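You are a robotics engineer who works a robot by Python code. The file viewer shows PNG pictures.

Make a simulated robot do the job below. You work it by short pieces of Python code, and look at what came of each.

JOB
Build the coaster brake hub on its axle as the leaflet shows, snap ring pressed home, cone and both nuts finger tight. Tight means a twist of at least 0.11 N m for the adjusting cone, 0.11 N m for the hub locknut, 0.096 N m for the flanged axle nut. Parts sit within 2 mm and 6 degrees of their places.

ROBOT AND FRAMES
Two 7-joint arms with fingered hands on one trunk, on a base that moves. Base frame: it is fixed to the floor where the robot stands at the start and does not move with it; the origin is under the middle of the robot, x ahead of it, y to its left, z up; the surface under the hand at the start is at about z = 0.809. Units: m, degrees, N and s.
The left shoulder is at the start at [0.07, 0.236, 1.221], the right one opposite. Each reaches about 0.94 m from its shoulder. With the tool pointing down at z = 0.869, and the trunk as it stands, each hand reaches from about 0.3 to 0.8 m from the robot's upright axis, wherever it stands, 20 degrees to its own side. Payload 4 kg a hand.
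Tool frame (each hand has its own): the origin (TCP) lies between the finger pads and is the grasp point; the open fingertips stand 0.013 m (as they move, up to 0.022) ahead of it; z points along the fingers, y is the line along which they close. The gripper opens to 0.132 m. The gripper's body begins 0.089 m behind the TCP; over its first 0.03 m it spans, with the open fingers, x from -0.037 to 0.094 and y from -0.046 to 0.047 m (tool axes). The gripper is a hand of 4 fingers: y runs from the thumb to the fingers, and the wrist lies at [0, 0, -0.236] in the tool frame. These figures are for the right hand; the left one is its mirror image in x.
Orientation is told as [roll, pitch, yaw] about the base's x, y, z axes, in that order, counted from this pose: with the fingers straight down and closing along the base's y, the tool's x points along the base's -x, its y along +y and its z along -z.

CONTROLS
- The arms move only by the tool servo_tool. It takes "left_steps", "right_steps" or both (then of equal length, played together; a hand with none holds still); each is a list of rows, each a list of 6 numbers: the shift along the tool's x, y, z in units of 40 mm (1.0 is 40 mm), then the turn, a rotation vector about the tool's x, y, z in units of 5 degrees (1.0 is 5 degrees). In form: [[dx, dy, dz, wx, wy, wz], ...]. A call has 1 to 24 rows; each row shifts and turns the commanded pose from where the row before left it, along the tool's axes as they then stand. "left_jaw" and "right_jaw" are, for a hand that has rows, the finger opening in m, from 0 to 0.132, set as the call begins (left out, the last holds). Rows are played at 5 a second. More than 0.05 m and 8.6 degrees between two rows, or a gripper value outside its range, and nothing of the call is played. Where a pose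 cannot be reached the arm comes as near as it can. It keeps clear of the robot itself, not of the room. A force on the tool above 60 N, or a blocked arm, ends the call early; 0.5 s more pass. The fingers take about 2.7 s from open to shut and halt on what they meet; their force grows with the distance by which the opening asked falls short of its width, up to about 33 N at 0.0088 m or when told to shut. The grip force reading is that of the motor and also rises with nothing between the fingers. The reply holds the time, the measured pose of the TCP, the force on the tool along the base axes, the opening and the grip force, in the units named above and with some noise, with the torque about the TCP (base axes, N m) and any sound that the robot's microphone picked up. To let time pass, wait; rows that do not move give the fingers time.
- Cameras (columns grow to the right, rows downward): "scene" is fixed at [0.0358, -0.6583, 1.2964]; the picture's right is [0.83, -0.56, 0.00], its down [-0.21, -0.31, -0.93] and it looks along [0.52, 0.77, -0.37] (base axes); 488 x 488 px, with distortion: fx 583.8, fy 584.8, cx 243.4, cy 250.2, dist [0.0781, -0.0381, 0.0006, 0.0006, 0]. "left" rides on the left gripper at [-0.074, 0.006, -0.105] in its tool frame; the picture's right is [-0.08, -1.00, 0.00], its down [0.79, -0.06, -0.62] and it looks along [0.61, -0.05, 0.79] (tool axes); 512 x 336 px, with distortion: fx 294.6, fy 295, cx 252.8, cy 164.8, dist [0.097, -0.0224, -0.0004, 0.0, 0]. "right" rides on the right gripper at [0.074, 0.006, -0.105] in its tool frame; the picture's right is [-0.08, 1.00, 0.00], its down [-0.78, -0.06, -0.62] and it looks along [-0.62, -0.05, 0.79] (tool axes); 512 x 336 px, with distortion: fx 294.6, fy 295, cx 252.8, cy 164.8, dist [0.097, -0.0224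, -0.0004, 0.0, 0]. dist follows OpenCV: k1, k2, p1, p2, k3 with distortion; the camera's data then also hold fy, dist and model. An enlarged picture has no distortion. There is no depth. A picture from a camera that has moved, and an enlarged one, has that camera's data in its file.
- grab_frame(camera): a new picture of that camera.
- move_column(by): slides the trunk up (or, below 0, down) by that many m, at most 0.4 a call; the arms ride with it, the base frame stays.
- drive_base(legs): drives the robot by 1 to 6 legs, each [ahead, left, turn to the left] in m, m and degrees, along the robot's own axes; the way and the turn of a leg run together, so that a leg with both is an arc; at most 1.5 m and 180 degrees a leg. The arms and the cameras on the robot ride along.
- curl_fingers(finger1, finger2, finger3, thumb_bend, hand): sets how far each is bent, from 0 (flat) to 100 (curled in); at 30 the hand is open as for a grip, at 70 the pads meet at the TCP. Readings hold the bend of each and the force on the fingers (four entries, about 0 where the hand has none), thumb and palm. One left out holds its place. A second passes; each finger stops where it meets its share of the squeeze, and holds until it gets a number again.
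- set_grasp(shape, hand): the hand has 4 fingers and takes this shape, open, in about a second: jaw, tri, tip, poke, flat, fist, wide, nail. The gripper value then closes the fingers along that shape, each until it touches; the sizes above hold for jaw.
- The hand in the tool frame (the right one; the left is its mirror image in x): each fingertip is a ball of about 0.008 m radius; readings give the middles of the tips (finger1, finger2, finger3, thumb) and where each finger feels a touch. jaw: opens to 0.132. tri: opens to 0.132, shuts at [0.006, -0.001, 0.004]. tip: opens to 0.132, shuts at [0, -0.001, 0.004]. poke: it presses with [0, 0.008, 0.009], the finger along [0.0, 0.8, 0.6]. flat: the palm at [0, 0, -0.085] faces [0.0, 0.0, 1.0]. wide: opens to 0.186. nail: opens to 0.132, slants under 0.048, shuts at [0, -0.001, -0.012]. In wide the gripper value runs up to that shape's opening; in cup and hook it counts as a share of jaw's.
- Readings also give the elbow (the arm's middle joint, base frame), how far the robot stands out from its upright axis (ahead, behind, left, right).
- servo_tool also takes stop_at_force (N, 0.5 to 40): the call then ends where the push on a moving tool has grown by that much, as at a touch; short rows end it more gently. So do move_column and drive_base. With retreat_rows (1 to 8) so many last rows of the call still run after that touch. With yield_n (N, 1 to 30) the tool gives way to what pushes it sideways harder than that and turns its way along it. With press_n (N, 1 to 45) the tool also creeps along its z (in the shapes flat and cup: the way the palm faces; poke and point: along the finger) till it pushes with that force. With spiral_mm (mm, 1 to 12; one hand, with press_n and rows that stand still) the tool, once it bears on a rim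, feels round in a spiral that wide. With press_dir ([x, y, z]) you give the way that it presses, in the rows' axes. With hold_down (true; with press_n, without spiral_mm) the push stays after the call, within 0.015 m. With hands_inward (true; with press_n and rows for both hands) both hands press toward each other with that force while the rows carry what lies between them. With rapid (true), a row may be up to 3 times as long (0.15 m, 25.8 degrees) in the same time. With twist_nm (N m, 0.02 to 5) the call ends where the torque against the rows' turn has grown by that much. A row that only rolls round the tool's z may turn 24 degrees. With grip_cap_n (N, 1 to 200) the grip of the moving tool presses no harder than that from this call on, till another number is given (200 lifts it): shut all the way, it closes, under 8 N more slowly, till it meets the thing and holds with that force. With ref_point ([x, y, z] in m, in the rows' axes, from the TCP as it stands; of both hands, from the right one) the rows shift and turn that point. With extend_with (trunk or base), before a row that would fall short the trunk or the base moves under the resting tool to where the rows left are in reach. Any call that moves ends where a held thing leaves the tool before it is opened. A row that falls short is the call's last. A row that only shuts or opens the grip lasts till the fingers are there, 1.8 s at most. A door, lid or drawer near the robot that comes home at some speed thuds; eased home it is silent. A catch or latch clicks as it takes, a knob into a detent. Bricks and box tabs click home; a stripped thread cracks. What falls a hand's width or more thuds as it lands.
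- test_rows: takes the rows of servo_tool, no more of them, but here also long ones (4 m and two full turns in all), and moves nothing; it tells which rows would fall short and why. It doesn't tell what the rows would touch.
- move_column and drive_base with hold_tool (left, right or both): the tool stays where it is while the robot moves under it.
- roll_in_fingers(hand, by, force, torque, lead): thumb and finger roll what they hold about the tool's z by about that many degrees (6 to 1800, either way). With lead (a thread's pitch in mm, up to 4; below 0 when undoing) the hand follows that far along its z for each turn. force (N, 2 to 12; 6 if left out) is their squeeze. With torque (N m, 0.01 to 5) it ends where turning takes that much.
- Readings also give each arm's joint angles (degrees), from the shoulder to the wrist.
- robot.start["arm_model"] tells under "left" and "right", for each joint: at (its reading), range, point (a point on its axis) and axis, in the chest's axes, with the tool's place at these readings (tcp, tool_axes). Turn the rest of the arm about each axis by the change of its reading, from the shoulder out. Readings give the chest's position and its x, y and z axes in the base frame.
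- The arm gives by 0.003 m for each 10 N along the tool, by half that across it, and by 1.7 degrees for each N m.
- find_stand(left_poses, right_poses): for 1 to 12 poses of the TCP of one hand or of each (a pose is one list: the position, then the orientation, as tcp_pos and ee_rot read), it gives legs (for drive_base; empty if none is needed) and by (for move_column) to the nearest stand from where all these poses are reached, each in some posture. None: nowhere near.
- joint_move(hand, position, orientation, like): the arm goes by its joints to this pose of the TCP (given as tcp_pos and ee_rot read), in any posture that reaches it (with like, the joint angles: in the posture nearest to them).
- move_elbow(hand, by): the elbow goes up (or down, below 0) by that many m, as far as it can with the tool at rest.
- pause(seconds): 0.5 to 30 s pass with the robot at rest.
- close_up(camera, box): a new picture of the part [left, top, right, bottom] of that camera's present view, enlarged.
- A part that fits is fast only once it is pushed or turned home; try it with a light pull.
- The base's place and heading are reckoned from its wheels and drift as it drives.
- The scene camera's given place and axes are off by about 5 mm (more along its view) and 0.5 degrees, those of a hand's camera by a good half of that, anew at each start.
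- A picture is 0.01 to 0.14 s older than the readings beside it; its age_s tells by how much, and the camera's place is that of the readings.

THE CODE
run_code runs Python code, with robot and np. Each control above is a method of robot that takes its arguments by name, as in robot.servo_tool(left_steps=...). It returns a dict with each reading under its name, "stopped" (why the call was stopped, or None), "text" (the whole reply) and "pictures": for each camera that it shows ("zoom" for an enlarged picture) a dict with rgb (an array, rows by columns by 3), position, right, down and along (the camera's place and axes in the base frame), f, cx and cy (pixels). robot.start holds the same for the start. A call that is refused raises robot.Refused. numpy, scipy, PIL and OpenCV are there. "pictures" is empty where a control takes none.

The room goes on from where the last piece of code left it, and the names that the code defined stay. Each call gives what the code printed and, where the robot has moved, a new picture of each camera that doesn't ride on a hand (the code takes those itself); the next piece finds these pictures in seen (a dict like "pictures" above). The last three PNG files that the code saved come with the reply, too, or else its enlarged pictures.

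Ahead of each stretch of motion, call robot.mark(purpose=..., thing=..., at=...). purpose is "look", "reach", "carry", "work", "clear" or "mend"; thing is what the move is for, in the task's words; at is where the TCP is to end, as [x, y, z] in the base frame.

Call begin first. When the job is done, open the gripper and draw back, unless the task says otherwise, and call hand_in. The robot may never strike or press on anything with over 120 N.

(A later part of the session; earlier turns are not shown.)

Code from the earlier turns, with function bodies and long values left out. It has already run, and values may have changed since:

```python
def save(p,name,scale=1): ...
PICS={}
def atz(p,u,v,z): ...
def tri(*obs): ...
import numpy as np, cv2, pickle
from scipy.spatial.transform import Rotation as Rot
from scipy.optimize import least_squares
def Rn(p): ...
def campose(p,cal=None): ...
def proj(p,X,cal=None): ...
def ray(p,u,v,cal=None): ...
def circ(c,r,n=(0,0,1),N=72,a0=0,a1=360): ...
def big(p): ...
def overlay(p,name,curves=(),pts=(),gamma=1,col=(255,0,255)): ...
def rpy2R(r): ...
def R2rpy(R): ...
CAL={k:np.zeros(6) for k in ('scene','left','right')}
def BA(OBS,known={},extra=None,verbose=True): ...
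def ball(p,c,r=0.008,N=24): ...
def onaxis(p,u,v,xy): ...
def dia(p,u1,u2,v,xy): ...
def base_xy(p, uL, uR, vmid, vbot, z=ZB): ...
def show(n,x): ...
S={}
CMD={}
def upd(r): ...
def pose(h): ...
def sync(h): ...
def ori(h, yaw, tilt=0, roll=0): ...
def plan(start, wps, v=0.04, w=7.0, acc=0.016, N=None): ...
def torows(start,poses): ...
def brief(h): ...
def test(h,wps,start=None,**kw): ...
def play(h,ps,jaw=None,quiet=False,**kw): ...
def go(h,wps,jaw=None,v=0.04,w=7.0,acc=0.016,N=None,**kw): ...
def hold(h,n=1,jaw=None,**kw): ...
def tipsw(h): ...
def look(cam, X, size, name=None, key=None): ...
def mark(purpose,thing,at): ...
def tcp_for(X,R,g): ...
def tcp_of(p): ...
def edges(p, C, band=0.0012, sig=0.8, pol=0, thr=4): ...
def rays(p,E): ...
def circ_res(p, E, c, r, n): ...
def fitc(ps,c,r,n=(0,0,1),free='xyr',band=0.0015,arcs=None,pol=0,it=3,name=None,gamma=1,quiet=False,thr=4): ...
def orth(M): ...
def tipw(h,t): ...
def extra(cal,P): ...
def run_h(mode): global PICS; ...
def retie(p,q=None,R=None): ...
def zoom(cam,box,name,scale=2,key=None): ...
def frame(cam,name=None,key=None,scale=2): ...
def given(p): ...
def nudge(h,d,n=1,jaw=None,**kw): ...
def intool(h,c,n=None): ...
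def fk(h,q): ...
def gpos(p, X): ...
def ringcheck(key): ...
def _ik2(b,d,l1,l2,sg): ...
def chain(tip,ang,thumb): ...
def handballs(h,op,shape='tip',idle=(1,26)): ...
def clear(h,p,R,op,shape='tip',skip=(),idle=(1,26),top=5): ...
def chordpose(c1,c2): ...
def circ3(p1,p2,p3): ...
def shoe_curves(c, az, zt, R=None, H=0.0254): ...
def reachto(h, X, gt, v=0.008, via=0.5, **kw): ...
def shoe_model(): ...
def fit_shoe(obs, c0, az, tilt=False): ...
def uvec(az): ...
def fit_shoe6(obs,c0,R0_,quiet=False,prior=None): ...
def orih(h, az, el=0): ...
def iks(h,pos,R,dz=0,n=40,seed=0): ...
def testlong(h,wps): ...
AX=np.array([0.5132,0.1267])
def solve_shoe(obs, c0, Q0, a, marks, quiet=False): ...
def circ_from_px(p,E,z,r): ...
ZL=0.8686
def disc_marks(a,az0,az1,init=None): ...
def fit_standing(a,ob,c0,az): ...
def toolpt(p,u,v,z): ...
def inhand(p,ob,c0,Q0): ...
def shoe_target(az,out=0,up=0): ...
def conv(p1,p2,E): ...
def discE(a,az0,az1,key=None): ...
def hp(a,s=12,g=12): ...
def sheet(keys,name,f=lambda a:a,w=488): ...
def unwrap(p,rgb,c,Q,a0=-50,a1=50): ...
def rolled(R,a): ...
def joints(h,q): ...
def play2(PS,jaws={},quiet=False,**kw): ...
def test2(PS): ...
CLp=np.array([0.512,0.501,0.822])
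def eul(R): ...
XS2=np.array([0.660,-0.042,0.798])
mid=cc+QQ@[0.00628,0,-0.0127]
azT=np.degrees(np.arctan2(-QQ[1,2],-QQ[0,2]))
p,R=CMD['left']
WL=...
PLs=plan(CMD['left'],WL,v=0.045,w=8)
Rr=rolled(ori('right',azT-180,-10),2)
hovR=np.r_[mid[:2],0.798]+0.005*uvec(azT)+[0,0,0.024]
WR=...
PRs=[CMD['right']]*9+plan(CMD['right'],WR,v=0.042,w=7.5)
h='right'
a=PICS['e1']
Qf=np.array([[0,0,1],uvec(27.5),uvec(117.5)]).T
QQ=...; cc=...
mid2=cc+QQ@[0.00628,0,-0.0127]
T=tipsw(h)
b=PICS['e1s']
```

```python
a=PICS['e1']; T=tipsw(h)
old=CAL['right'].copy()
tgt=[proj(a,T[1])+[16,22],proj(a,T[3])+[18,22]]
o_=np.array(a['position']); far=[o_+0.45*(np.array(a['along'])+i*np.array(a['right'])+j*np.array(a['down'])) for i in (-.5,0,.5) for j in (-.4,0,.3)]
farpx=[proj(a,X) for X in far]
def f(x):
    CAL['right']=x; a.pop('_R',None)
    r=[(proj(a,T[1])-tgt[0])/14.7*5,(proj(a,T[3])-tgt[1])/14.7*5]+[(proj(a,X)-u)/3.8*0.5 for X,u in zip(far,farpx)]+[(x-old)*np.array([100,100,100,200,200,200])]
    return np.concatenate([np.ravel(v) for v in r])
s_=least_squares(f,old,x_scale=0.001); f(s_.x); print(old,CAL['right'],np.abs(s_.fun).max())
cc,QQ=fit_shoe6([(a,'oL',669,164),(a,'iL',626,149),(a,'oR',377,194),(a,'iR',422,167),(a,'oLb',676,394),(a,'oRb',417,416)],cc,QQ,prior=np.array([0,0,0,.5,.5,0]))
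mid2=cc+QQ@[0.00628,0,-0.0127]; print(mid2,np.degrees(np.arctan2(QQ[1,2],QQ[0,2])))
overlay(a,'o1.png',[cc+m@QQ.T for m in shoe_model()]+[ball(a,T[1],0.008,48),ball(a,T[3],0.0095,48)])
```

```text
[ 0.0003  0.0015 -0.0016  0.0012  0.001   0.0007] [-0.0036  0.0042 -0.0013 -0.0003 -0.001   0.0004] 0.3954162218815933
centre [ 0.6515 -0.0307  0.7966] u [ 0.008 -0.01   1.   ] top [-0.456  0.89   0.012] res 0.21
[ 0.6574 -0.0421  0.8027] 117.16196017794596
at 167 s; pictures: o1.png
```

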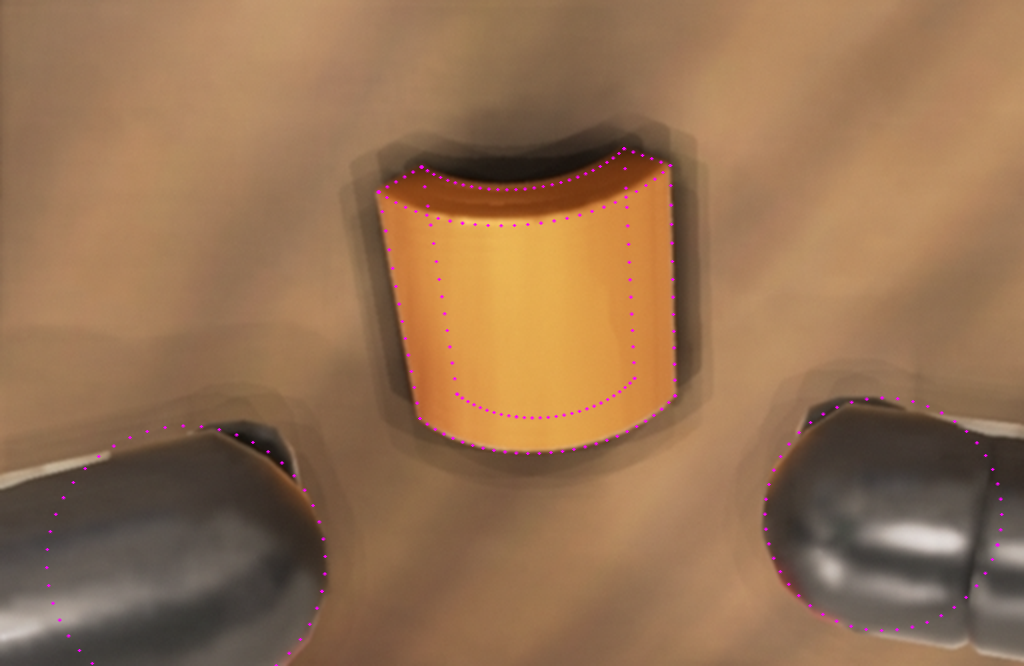

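```python
h='right'
X=mid2+0.004*uvec(117.2)+[0,0,0.0025]
mark('mend','fallen brake shoe',X)
reachto(h,X,[0,-0.002,-0.0037],v=0.008,stop_at_force=4)
r=hold(h,4,press_n=2.5); print(r.get('right_touch'))
a=look('right',mid2+[0,0,0.004],0.085,'o1.png',key='e2'); b=look('scene',mid2+[0,0,0.01],0.08,'o2.png',key='e2s')
```

```text
shift mm [  1.8   0.8 -23.7]
t=168.1 right pos [0.6574, -0.038, 0.8008] rot [2.3, -10.2, -62.8] F [0.4, 1.0, -0.4] M [0.01, 0.01, 0.01] open 0.0314 grip 0.0 ff [0.1, 0.1, 0.0, 0.0, 0.0, 0.1] stopped None
   tips [[0.0227, 0.103, -0.0117], [0.0001, 0.023, -0.011], [-0.0223, 0.1024, -0.0119], [0.0, -0.0252, -0.0116]] bend [1.0, 66.0, 1.0, 50.0] q [91.5, -7.1, -125.7, 49.1, -66.2, 13.9, 123.2]
   meas-cmd mm [0.6 1.7 2.5] deg [-0.06 -0.33  0.14]
    ["right joints allow a turn about the tool's z of: [70.0, -310.0]"]
t=169.2 right pos [0.6575, -0.0387, 0.798] rot [2.2, -10.3, -63.0] F [-0.8, -1.5, 3.4] M [0.0, 0.07, 0.06] open 0.0318 grip 0.0 ff [0.0, 0.1, 0.0, 0.0, 3.0, 0.0] stopped None
   tips [[0.0227, 0.103, -0.0117], [0.0001, 0.023, -0.011], [-0.0223, 0.1024, -0.0119], [-0.0001, -0.0241, -0.0133]] bend [1.0, 66.0, 1.0, 50.0] q [91.2, -7.2, -125.7, 48.8, -66.1, 13.8, 123.1]
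   meas-cmd mm [0. 0. 0.] deg [0. 0. 0.]
    ["right joints allow a turn about the tool's z of: [70.0, -310.0]"]
[None, None, None, [0.0059, -0.0241, -0.0037]]
at 169 s; pictures: scene, o1.png, o2.png
```

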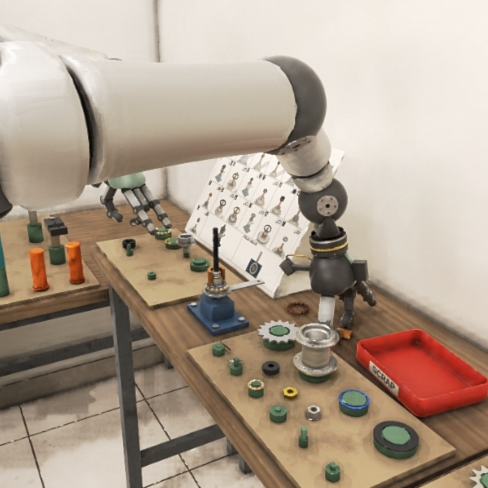

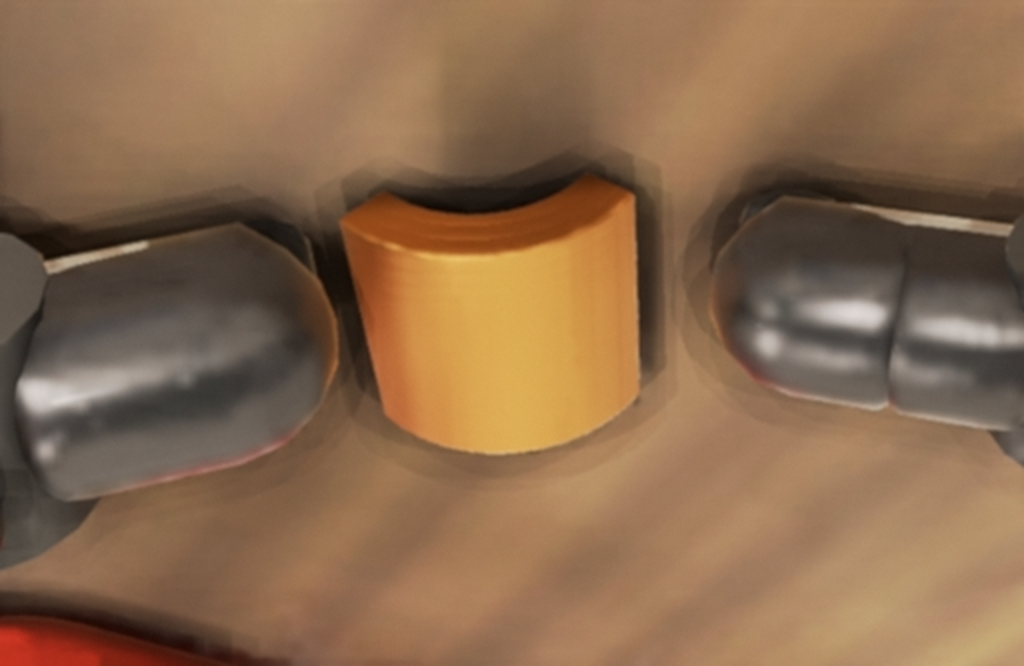

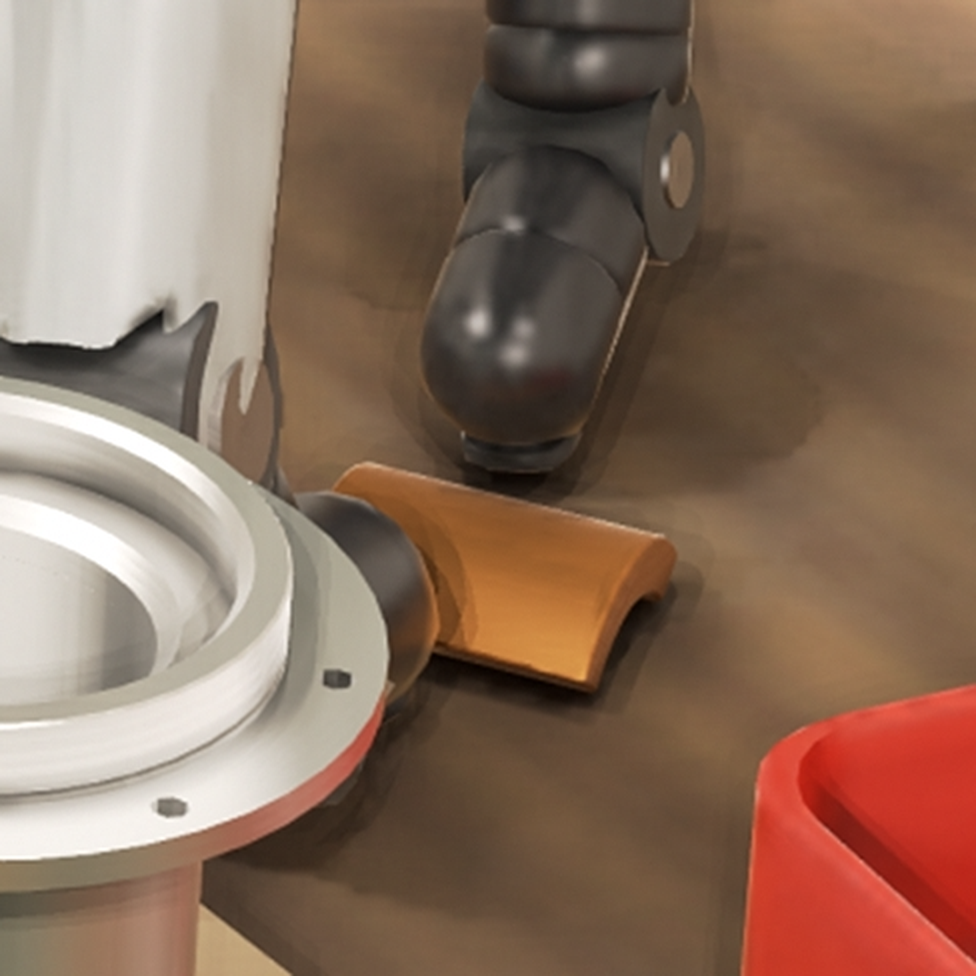

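```python
h='right'
p,R=CMD[h]; R2=rolled(R,-0.9)
r=play(h,[(p+[0,0,-0.0004],R2)]*5,jaw=0.0,press_n=3.5,grip_cap_n=4); print(r.get('right_touch'))
a=look('right',mid2+[0,0,0.004],0.085,'o1.png',key='e3')
if 0.012<S['right_opening']<0.021:
    p,R=CMD[h]
    r=play(h,[(p+[0,0,0.004],R),(p+[0,0,0.011],R),(p+[-0.001,0.001,0.021],R)]); print(r.get('right_touch'))
    a=look('right',pose(h)[0]+[0,0,0.004],0.085,'o2.png',key='e4'); b=look('scene',pose(h)[0]+[0,0,0.01],0.08,'o3.png',key='e4s')
```

```text
t=170.7 right pos [0.6576, -0.039, 0.7967] rot [1.5, -10.0, -62.8] F [1.7, -0.4, 3.5] M [0.14, -0.18, -0.01] open 0.0154 grip 4.5 ff [2.5, 4.0, 0.0, 0.1, 4.2, 0.1] stopped None
   tips [[0.0231, 0.1003, -0.0096], [0.0003, 0.0144, -0.0115], [-0.0228, 0.0963, -0.0057], [0.0, -0.0199, -0.0133]] bend [4.0, 72.0, 8.0, 52.0] q [90.8, -8.1, -126.3, 46.7, -66.4, 15.3, 121.9]
   meas-cmd mm [0. 0. 0.] deg [0. 0. 0.]
    ["right joints allow a turn about the tool's z of: [70.0, -310.0]"]
[[0.0237, 0.0997, -0.0039], [-0.0012, 0.0076, -0.0049], None, [-0.0002, -0.0138, -0.0059]]
t=171.7 right pos [0.6563, -0.0378, 0.817] rot [1.4, -10.0, -62.8] F [0.4, -0.1, 0.4] M [0.01, -0.01, 0.0] open 0.0141 grip 3.0 ff [0.0, 2.8, 0.0, 0.0, 3.1, 0.0] stopped None
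   tips [[0.0229, 0.0916, -0.0025], [0.0002, 0.0136, -0.0109], [-0.0233, 0.094, -0.0041], [0.0, -0.0199, -0.0133]] bend [11.0, 72.0, 9.0, 53.0] q [93.0, -7.1, -124.6, 49.3, -68.3, 15.0, 122.5]
   meas-cmd mm [-0.3  0.2 -0.7] deg [-0.05  0.09 -0.02]
    ["right joints allow a turn about the tool's z of: [70.0, -310.0]"]
[None, [0.0001, 0.0081, -0.0048], None, [-0.0012, -0.0134, -0.0051]]
at 172 s; pictures: scene, o1.png, o2.png, o3.png
```

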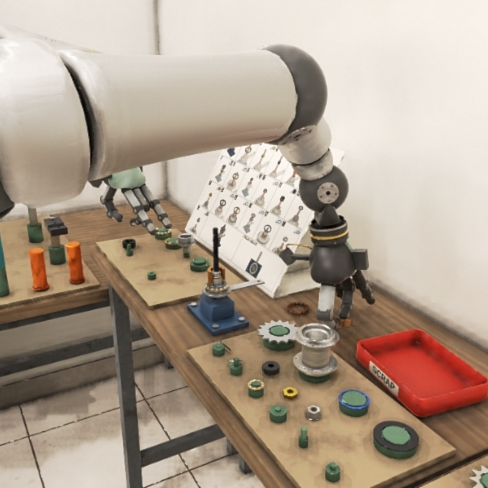

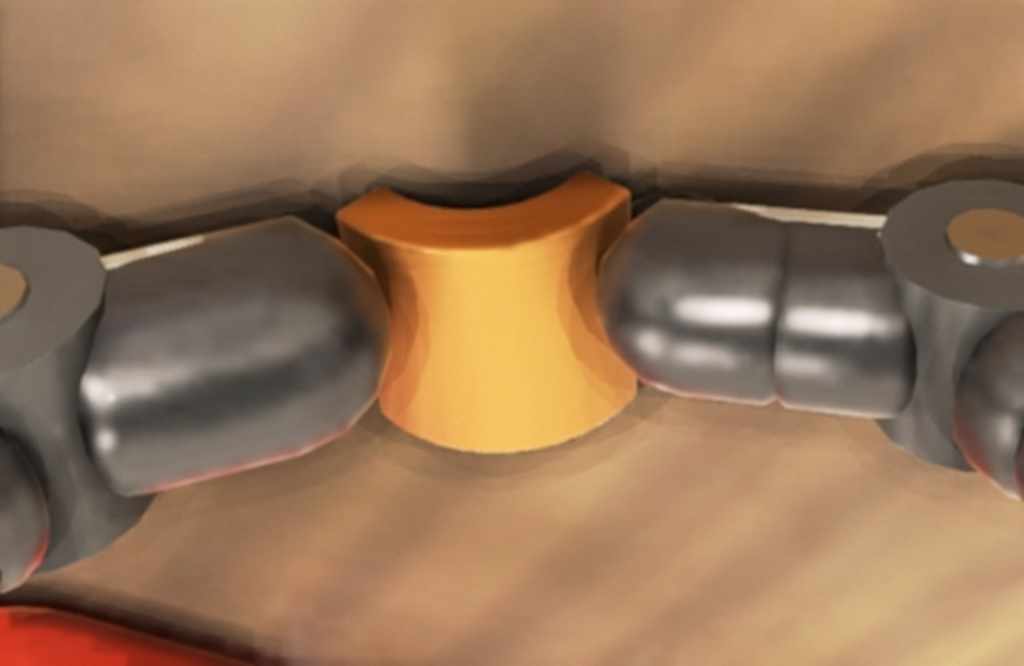

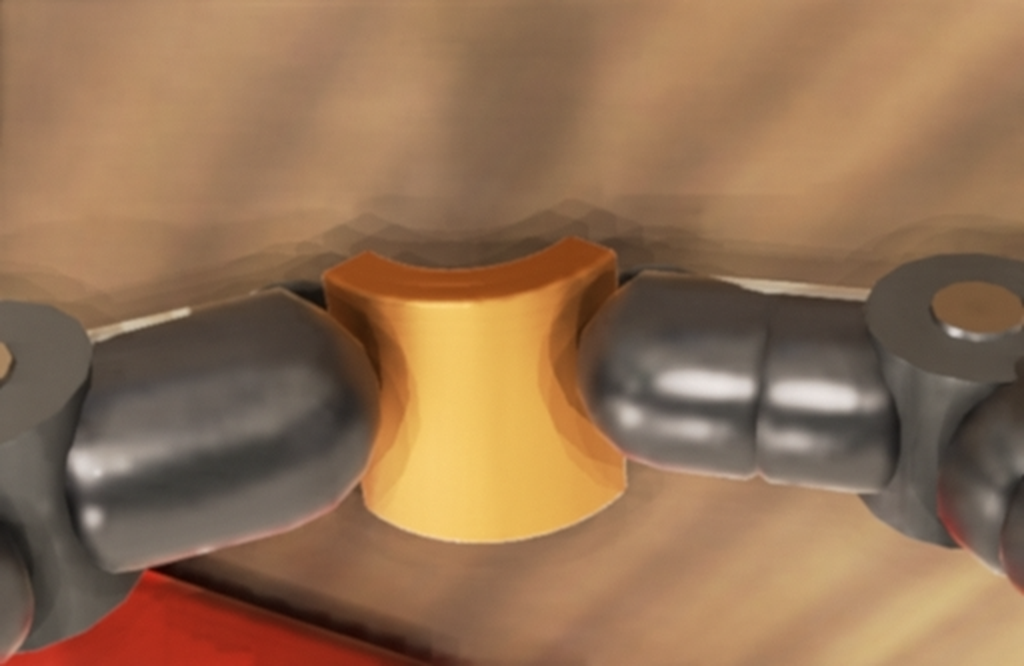

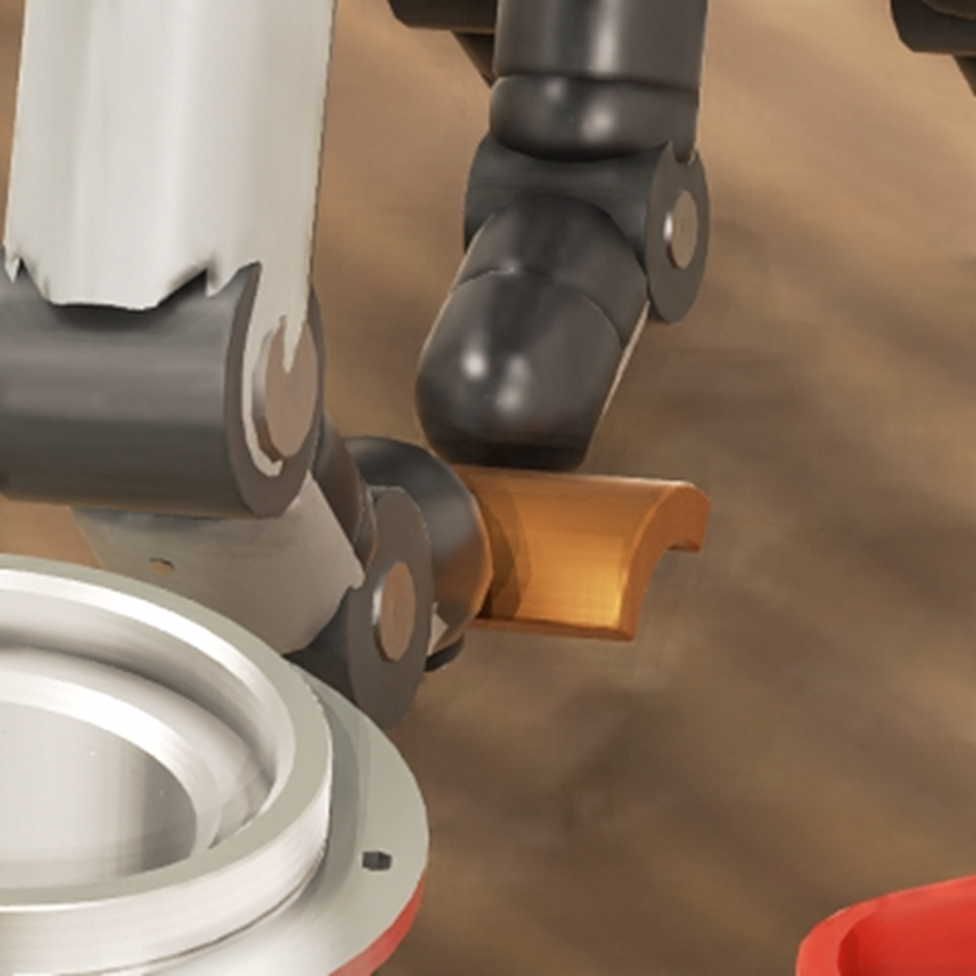

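```python
a=PICS['e4']; b=PICS['e4s']
gR,GR=inhand(a,[('oL',616,252),('iL',573,237),('oR',325,274),('iR',366,251),('oLb',627,486),('oRb',366,505),('om',472,303),('omb',492,542)],cc+[0,0,0.02],QQ)
print(gR,GR)
q,R=pose('right'); c_,Q_=q+R@gR,R@GR
overlay(a,'o1.png',[c_+m@Q_.T for m in shoe_model()])
overlay(b,'o2.png',[c_+m@Q_.T for m in shoe_model()])
w=look('scene',q+R@[0,0,-0.22],0.30,'o3.png',key='wrist')
```

```text
tool: chord mid [ 0.0088 -0.0023 -0.0073] u [-0.021  0.027 -0.999] top [ 1.     0.008 -0.021]
[ 0.009  -0.0026  0.0016] [[-0.0207 -0.0072  0.9998]
 [ 0.0268  0.9996  0.0077]
 [-0.9994  0.027  -0.0205]]
at 172 s; pictures: o1.png, o2.png, o3.png
```

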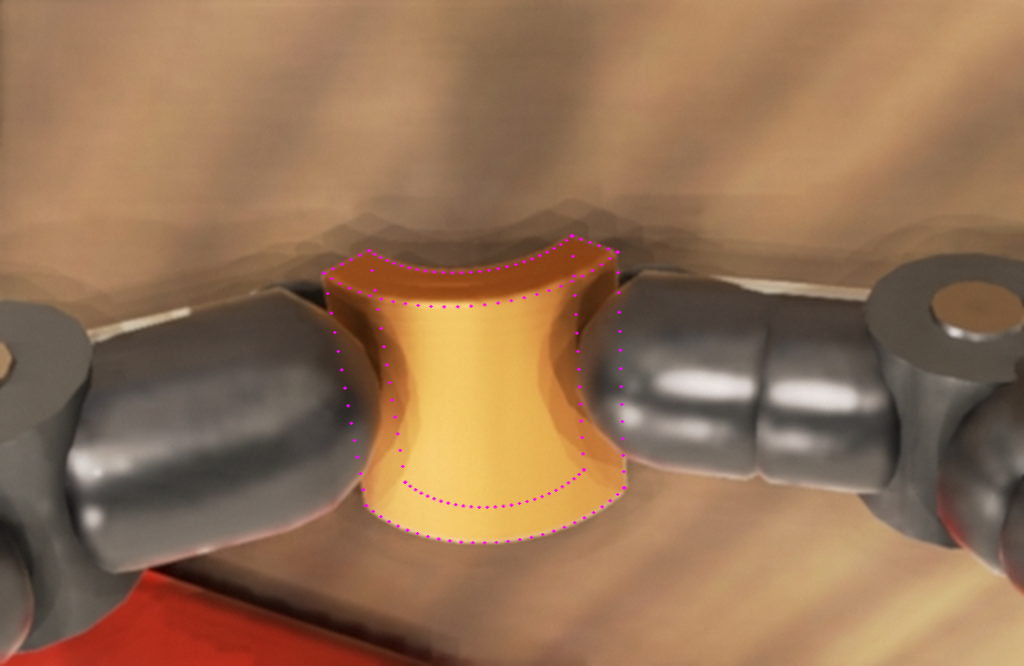

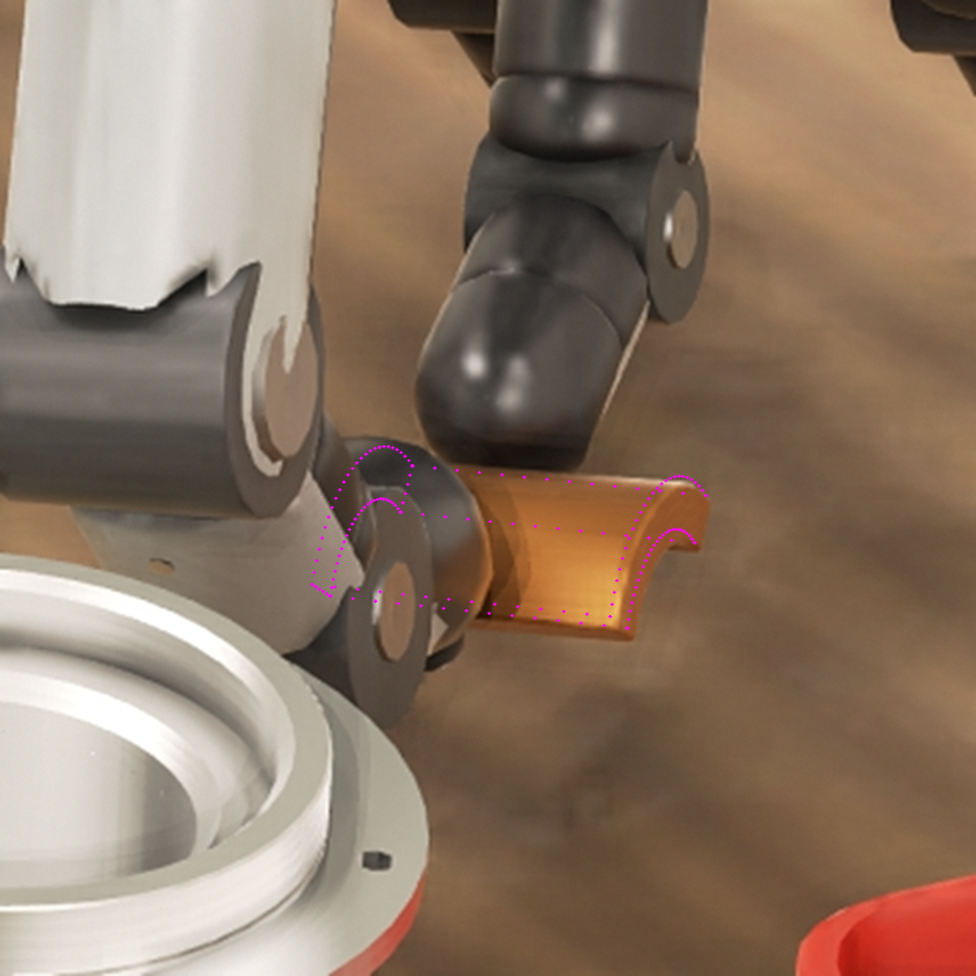

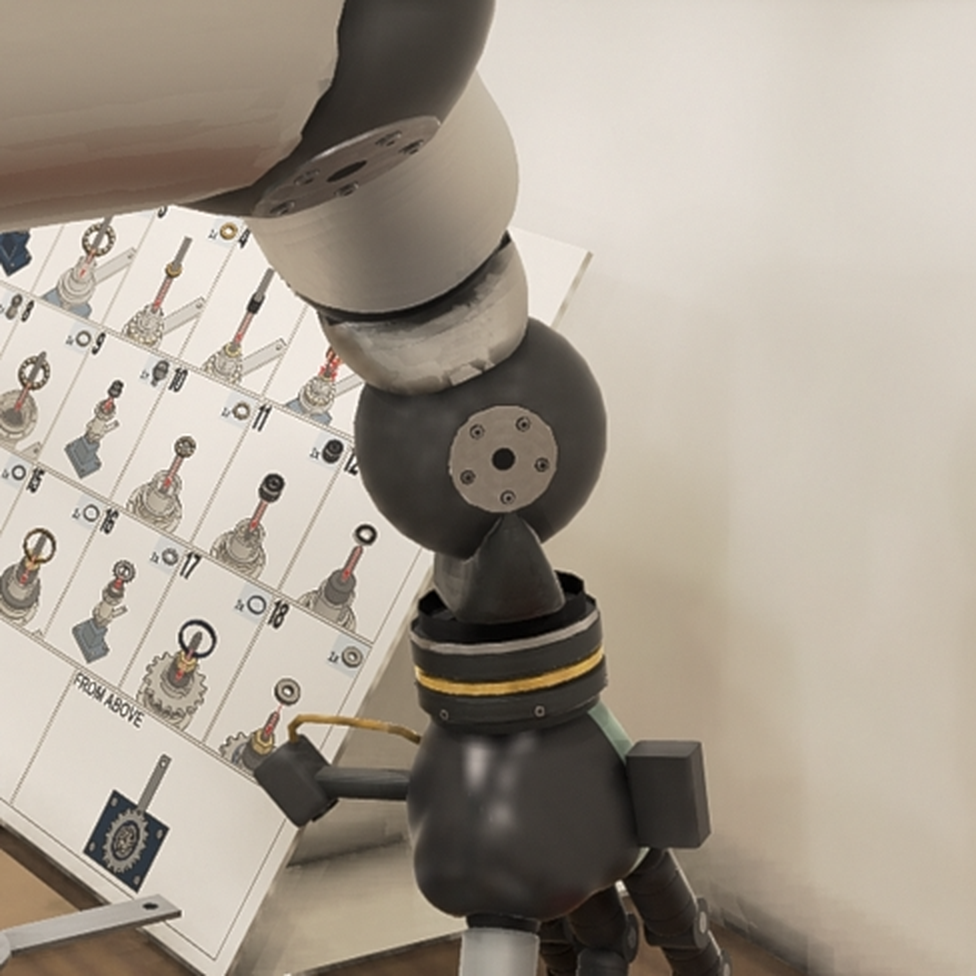

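```python
SH=np.array([0.535,-0.112,0.880])
for k,v in PICS.items():
    if v['cam']=='right' or k in ('l_now',):
        v.pop('_R',None)
        print(k,proj(v,SH).round(0),v['rgb'].shape,round(v['f']))
b=look('scene',SH-[0,0,0.025],0.10,'o1.png',key='shs')
overlay(b,'o1.png',[circ(SH,0.0249),circ(SH-[0,0,0.006],0.032),circ(SH-[0,0,0.050],0.032)])
```

```text
rA [1016.  473.] (333, 512, 3) 1017
rB [279. 469.] (333, 512, 3) 1007
rC [-823.  600.] (333, 512, 3) 1340
r1 [1084.  989.] (333, 512, 3) 2044
r2 [-154.  466.] (333, 512, 3) 1546
r_now [598. 143.] (336, 512, 3) 295
l_now [554. 697.] (336, 512, 3) 295
zr_now [-1531.  1118.] (333, 512, 3) 2514
e1 [-1781.  1431.] (333, 512, 3) 860
e2 [-1948.  1627.] (333, 512, 3) 748
e3 [-1958.  1601.] (333, 512, 3) 742
e4 [-1630.  1273.] (333, 512, 3) 753
at 172 s; pictures: o1.png
```

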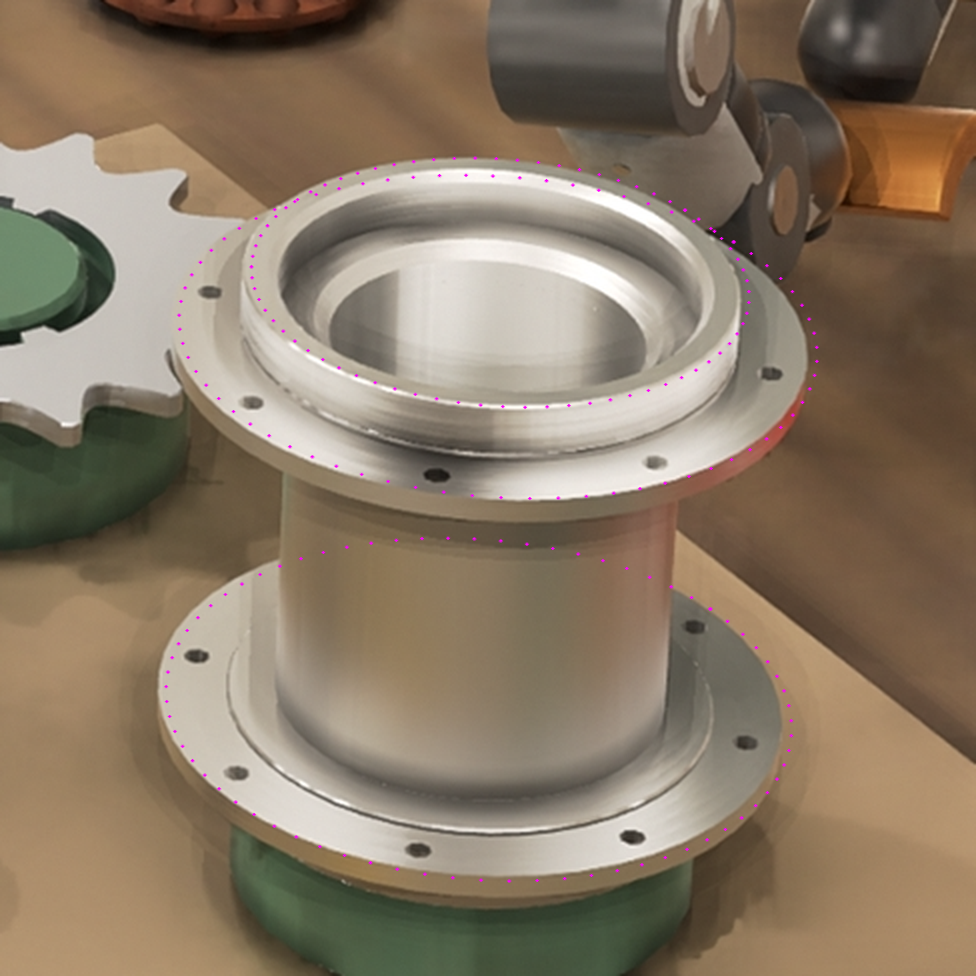

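```python
cS,rS,_=fitc([PICS['shs'],PICS['rB']],np.array([0.5343,-0.1114,0.874]),0.032,free='xyz',band=0.001,arcs=[[(130,330)],[(60,330)]],name='o1.png')
SH=np.array([0.5343,-0.1114,0.880])
def cyl_d(X,c,r,zt):
    dr=np.linalg.norm(X[:2]-np.array(c)[:2])-r; dz=X[2]-zt
    return np.hypot(max(dr,0),max(dz,0)) if (dr>0 or dz>0) else max(dr,dz)
RB={'shellrim':(SH,0.025,0.880),'shellfl':(SH,0.032,0.8745),'sprocket':((0.544,-0.014),0.0357,0.833),'bw':((0.450,0.014),0.015,0.830),'sw':((0.445,-0.043),0.016,0.834),'cone':((0.482,-0.076),0.013,0.824)}
def wristclear(p,R):
    sph=[('ball',[0,0,-0.236],0.039),('fl',[0,0,-0.18],0.031),('fl2',[0,0,-0.16],0.031),('body',[0,0,-0.12],0.044),('box',[-0.047,0.008,-0.108],0.012),('box',[-0.047,-0.008,-0.108],0.012),('box',[-0.047,0.008,-0.13],0.012),('box',[-0.047,-0.008,-0.13],0.012),('fore',[0,0,-0.28],0.036)]
    out=sorted((round(1000*(cyl_d(p+R@np.array(g),*o)-r),1),n,k) for n,g,r in sph for k,o in RB.items())
    return out[:2]
def pose_for(azs,azh,el,out=0,up=0):
    # hand az/el given; the middle of the shoe's inner foot corners goes to its place in the pocket azs
    R=orih('right',azh,el); foot=gR+GR@np.array([0.00628,0,-0.0254])
    return np.r_[AX,ZL+up]+uvec(azs)*(0.00628+out)-R@foot,R
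for azh,el in [(260.5,1.2),(259,3),(258,2.5),(257.5,2.5),(257,2.5),(257,2),(256,2)]:
    p,R=pose_for(262.3,azh,el,0.0006); Q=R@GR
    print(azh,el,p.round(4),'shoe az %.1f'%(np.degrees(np.arctan2(Q[1,0],Q[0,0]))%360),Q[:,2].round(3),wristclear(p,R))
```

```text
circle [ 0.5343 -0.1118  0.874 ] dia 64.00 n [0. 0. 1.] pts 148 inl 99 med 0.10
260.5 1.2 [0.5156 0.1239 0.885 ] shoe az 262.0 [ 0.008 -0.001  1.   ] [(np.float64(-9.0), 'ball', 'shellfl'), (np.float64(-4.8), 'ball', 'shellrim')]
259 3 [0.5158 0.1243 0.8849] shoe az 260.5 [0.014 0.03  0.999] [(np.float64(-0.0), 'ball', 'shellfl'), (np.float64(3.3), 'ball', 'shellrim')]
258 2.5 [0.5158 0.1241 0.8849] shoe az 259.5 [0.012 0.021 1.   ] [(np.float64(2.3), 'ball', 'shellfl'), (np.float64(4.5), 'box', 'sprocket')]
257.5 2.5 [0.5159 0.1241 0.8849] shoe az 259.0 [0.013 0.021 1.   ] [(np.float64(4.0), 'ball', 'shellfl'), (np.float64(5.4), 'box', 'sprocket')]
257 2.5 [0.5159 0.124  0.8849] shoe az 258.5 [0.013 0.021 1.   ] [(np.float64(5.8), 'ball', 'shellfl'), (np.float64(6.3), 'box', 'sprocket')]
257 2 [0.5159 0.1239 0.885 ] shoe az 258.5 [0.011 0.012 1.   ] [(np.float64(4.9), 'ball', 'shellfl'), (np.float64(5.7), 'box', 'sprocket')]
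256 2 [0.5159 0.1238 0.885 ] shoe az 257.5 [0.011 0.012 1.   ] [(np.float64(7.6), 'box', 'sprocket'), (np.float64(8.2), 'box', 'bw')]
at 172 s; pictures: o1.png
```

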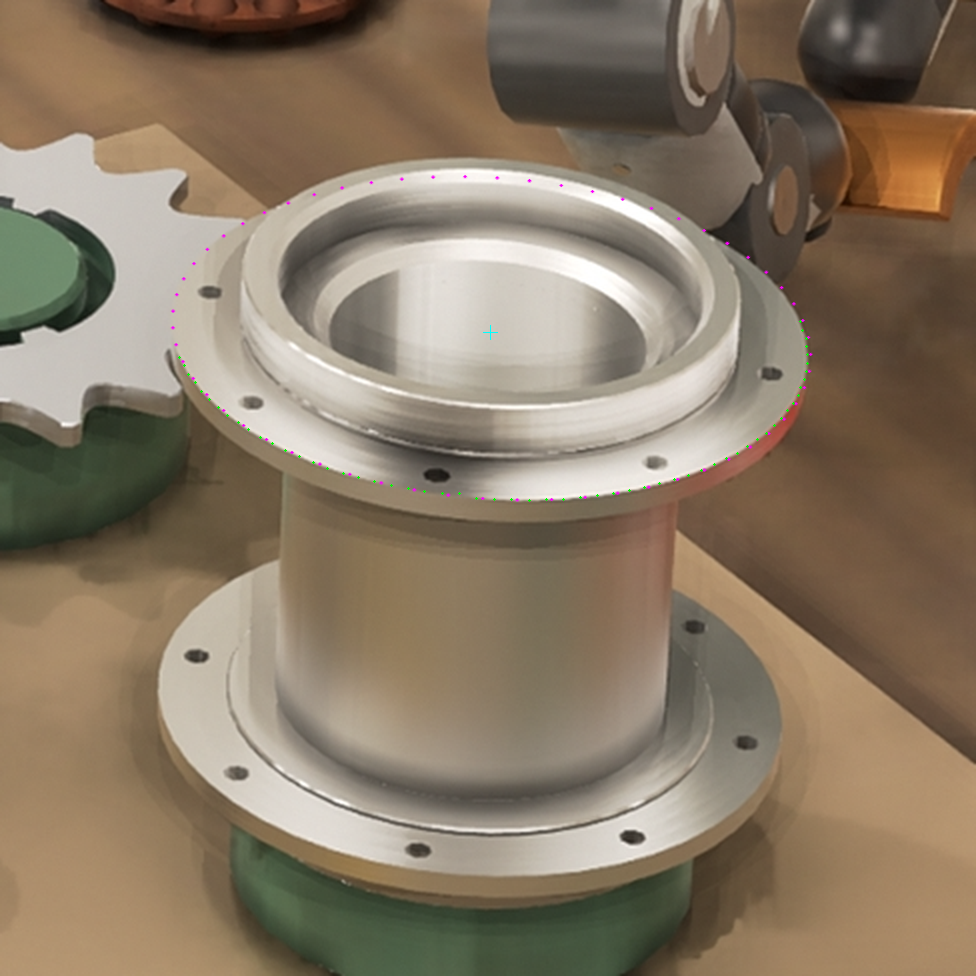

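```python
h='right'
def pose_for(azs,azh,el,out=0,up=0,side=0.45):
    R=orih('right',azh,el)@Rot.from_rotvec([0,0,np.radians(side)]).as_matrix(); foot=gR+GR@np.array([0.00628,0,-0.0254])
    return np.r_[AX,ZL+up]+uvec(azs)*(0.00628+out)-R@foot,R
p4,R4=pose_for(263.5,257.5,2.8,0.008,0.003); print((R4@GR)[:,2])
p3,R3=pose_for(263.5,255,14,0.03,0.022)
p,R=CMD[h]
W=[(np.array([0.648,-0.032,0.872]),ori(h,-68,0),0.02),(np.array([0.585,0.025,0.925]),ori(h,-90,42),0.04),(p3,R3,0.015),(p4,R4)]
ps=plan(CMD[h],W,v=0.03,w=6.0); print(len(ps))
for p_,R_ in ps[::2]+ps[-3:]:
    idle=p_+R_@[-0.023,0.088,0.0]
    print(p_.round(3),[(float(a),b,c) for a,b,c in wristclear(p_,R_)],idle.round(3),[(k,float(d),n) for k,d,n in clear(h,p_,R_,0.014,'nail',top=1)])
test(h,W,v=0.03,w=6.0)
```

```text
[0.0213 0.0243 0.9995]
21
[ 0.655 -0.037  0.829] [(87.9, 'body', 'shellfl'), (88.3, 'body', 'sprocket')] [ 0.744 -0.018  0.834] [('board', 5.0, 'idle26')]
[ 0.647 -0.031  0.869] [(112.1, 'body', 'shellfl'), (113.0, 'body', 'shellrim')] [ 0.737 -0.02   0.87 ] [('board', 47.3, 'idle26')]
[ 0.634 -0.019  0.884] [(114.3, 'body', 'shellrim'), (114.4, 'body', 'shellfl')] [ 0.725 -0.015  0.882] [('board', 59.8, 'idle26')]
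[ 0.618 -0.005  0.897] [(110.5, 'box', 'shellrim'), (111.1, 'body', 'shellrim')] [ 0.709 -0.008  0.893] [('board', 70.0, 'idle26')]
[0.602 0.01  0.911] [(97.9, 'box', 'shellrim'), (100.2, 'box', 'shellfl')] [ 0.692 -0.001  0.901] [('board', 79.2, 'idle26')]
[0.585 0.025 0.921] [(83.5, 'box', 'shellrim'), (87.1, 'box', 'shellfl')] [0.673 0.009 0.907] [('board', 85.5, 'idle26')]
[0.564 0.047 0.919] [(59.6, 'box', 'shellrim'), (61.6, 'box', 'shellrim')] [0.651 0.026 0.902] [('stack', 71.6, 'th')]
[0.541 0.07  0.913] [(42.2, 'box', 'shellrim'), (43.9, 'box', 'shellfl')] [0.626 0.045 0.894] [('stack', 45.6, 'th')]
[0.52  0.092 0.907] [(40.7, 'box', 'shellfl'), (44.8, 'box', 'shellrim')] [0.603 0.064 0.885] [('stack', 23.7, 'th')]
[0.514 0.105 0.898] [(27.6, 'box', 'sprocket'), (31.4, 'box', 'sw')] [0.599 0.08  0.875] [('stack', 10.2, 'th')]
[0.515 0.117 0.888] [(6.5, 'ball', 'shellfl'), (7.4, 'box', 'sprocket')] [0.601 0.097 0.864] [('stack', -0.1, 'th')]
[0.514 0.105 0.898] [(27.6, 'box', 'sprocket'), (31.4, 'box', 'sw')] [0.599 0.08  0.875] [('stack', 10.2, 'th')]
[0.515 0.113 0.891] [(12.2, 'box', 'sprocket'), (14.7, 'ball', 'shellfl')] [0.6   0.092 0.867] [('stack', 2.5, 'th')]
[0.515 0.117 0.888] [(6.5, 'ball', 'shellfl'), (7.4, 'box', 'sprocket')] [0.601 0.097 0.864] [('stack', -0.1, 'th')]
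every row is in reach
right fingertips at the last pose, as now bent (base frame): [[0.605, 0.095, 0.91], [0.526, 0.104, 0.888], [0.606, 0.091, 0.864], [0.493, 0.109, 0.889]]
at 172 s; pictures: scene
```

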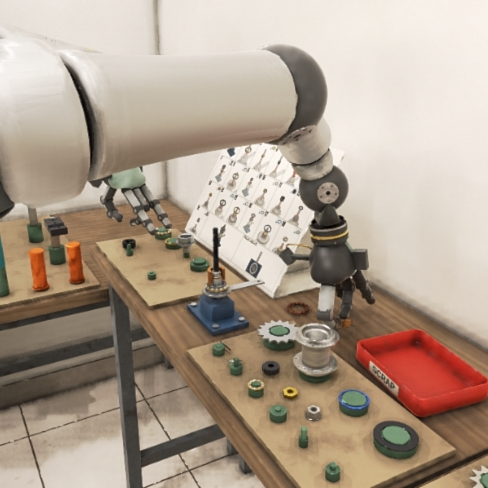

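```python
p4,R4=pose_for(263.5,257.3,4.0,0.010,0.0045,side=-0.45); print((R4@GR)[:,2],wristclear(p4,R4))
W=[(np.array([0.648,-0.032,0.872]),ori(h,-68,0),0.02),(np.array([0.585,0.025,0.925]),ori(h,-90,42),0.04),(p3,R3,0.015),(p4,R4)]
mark('carry','brake shoe',p4)
r=go(h,W,v=0.03,w=6.0)
a=look('right',np.r_[AX,0.882]+uvec(264)*0.008,0.075,'o1.png',key='e5'); b=look('scene',np.r_[AX,0.878]+uvec(264)*0.008,0.075,'o2.png',key='e5s')
c=look('scene',[0.51,-0.09,0.885],0.22,'o3.png')
```

```text
[0.0107 0.0481 0.9988] [(np.float64(9.7), 'box', 'sprocket'), (np.float64(11.2), 'ball', 'shellfl')]
t=176.2 right pos [0.5148, 0.1152, 0.8896] rot [1.7, 85.6, -101.2] F [0.2, 0.5, -0.8] M [0.01, 0.0, 0.02] open 0.014 grip 3.1 ff [0.0, 3.0, 0.1, 0.0, 2.5, 0.0] stopped None
   tips [[0.023, 0.091, -0.0016], [0.0002, 0.0136, -0.0109], [-0.0233, 0.0956, -0.0057], [-0.0009, -0.0184, -0.0129]] bend [12.0, 72.0, 8.0, 53.0] q [44.9, 35.8, -81.9, 97.1, -1.3, 16.3, 138.6]
   meas-cmd mm [-0.1  0.1  0.3] deg [-0.32  0.4  -0.23]
    ["right joints allow a turn about the tool's z of: [70.0, -340.0]"]
at 176 s; pictures: scene, o1.png, o2.png, o3.png
```

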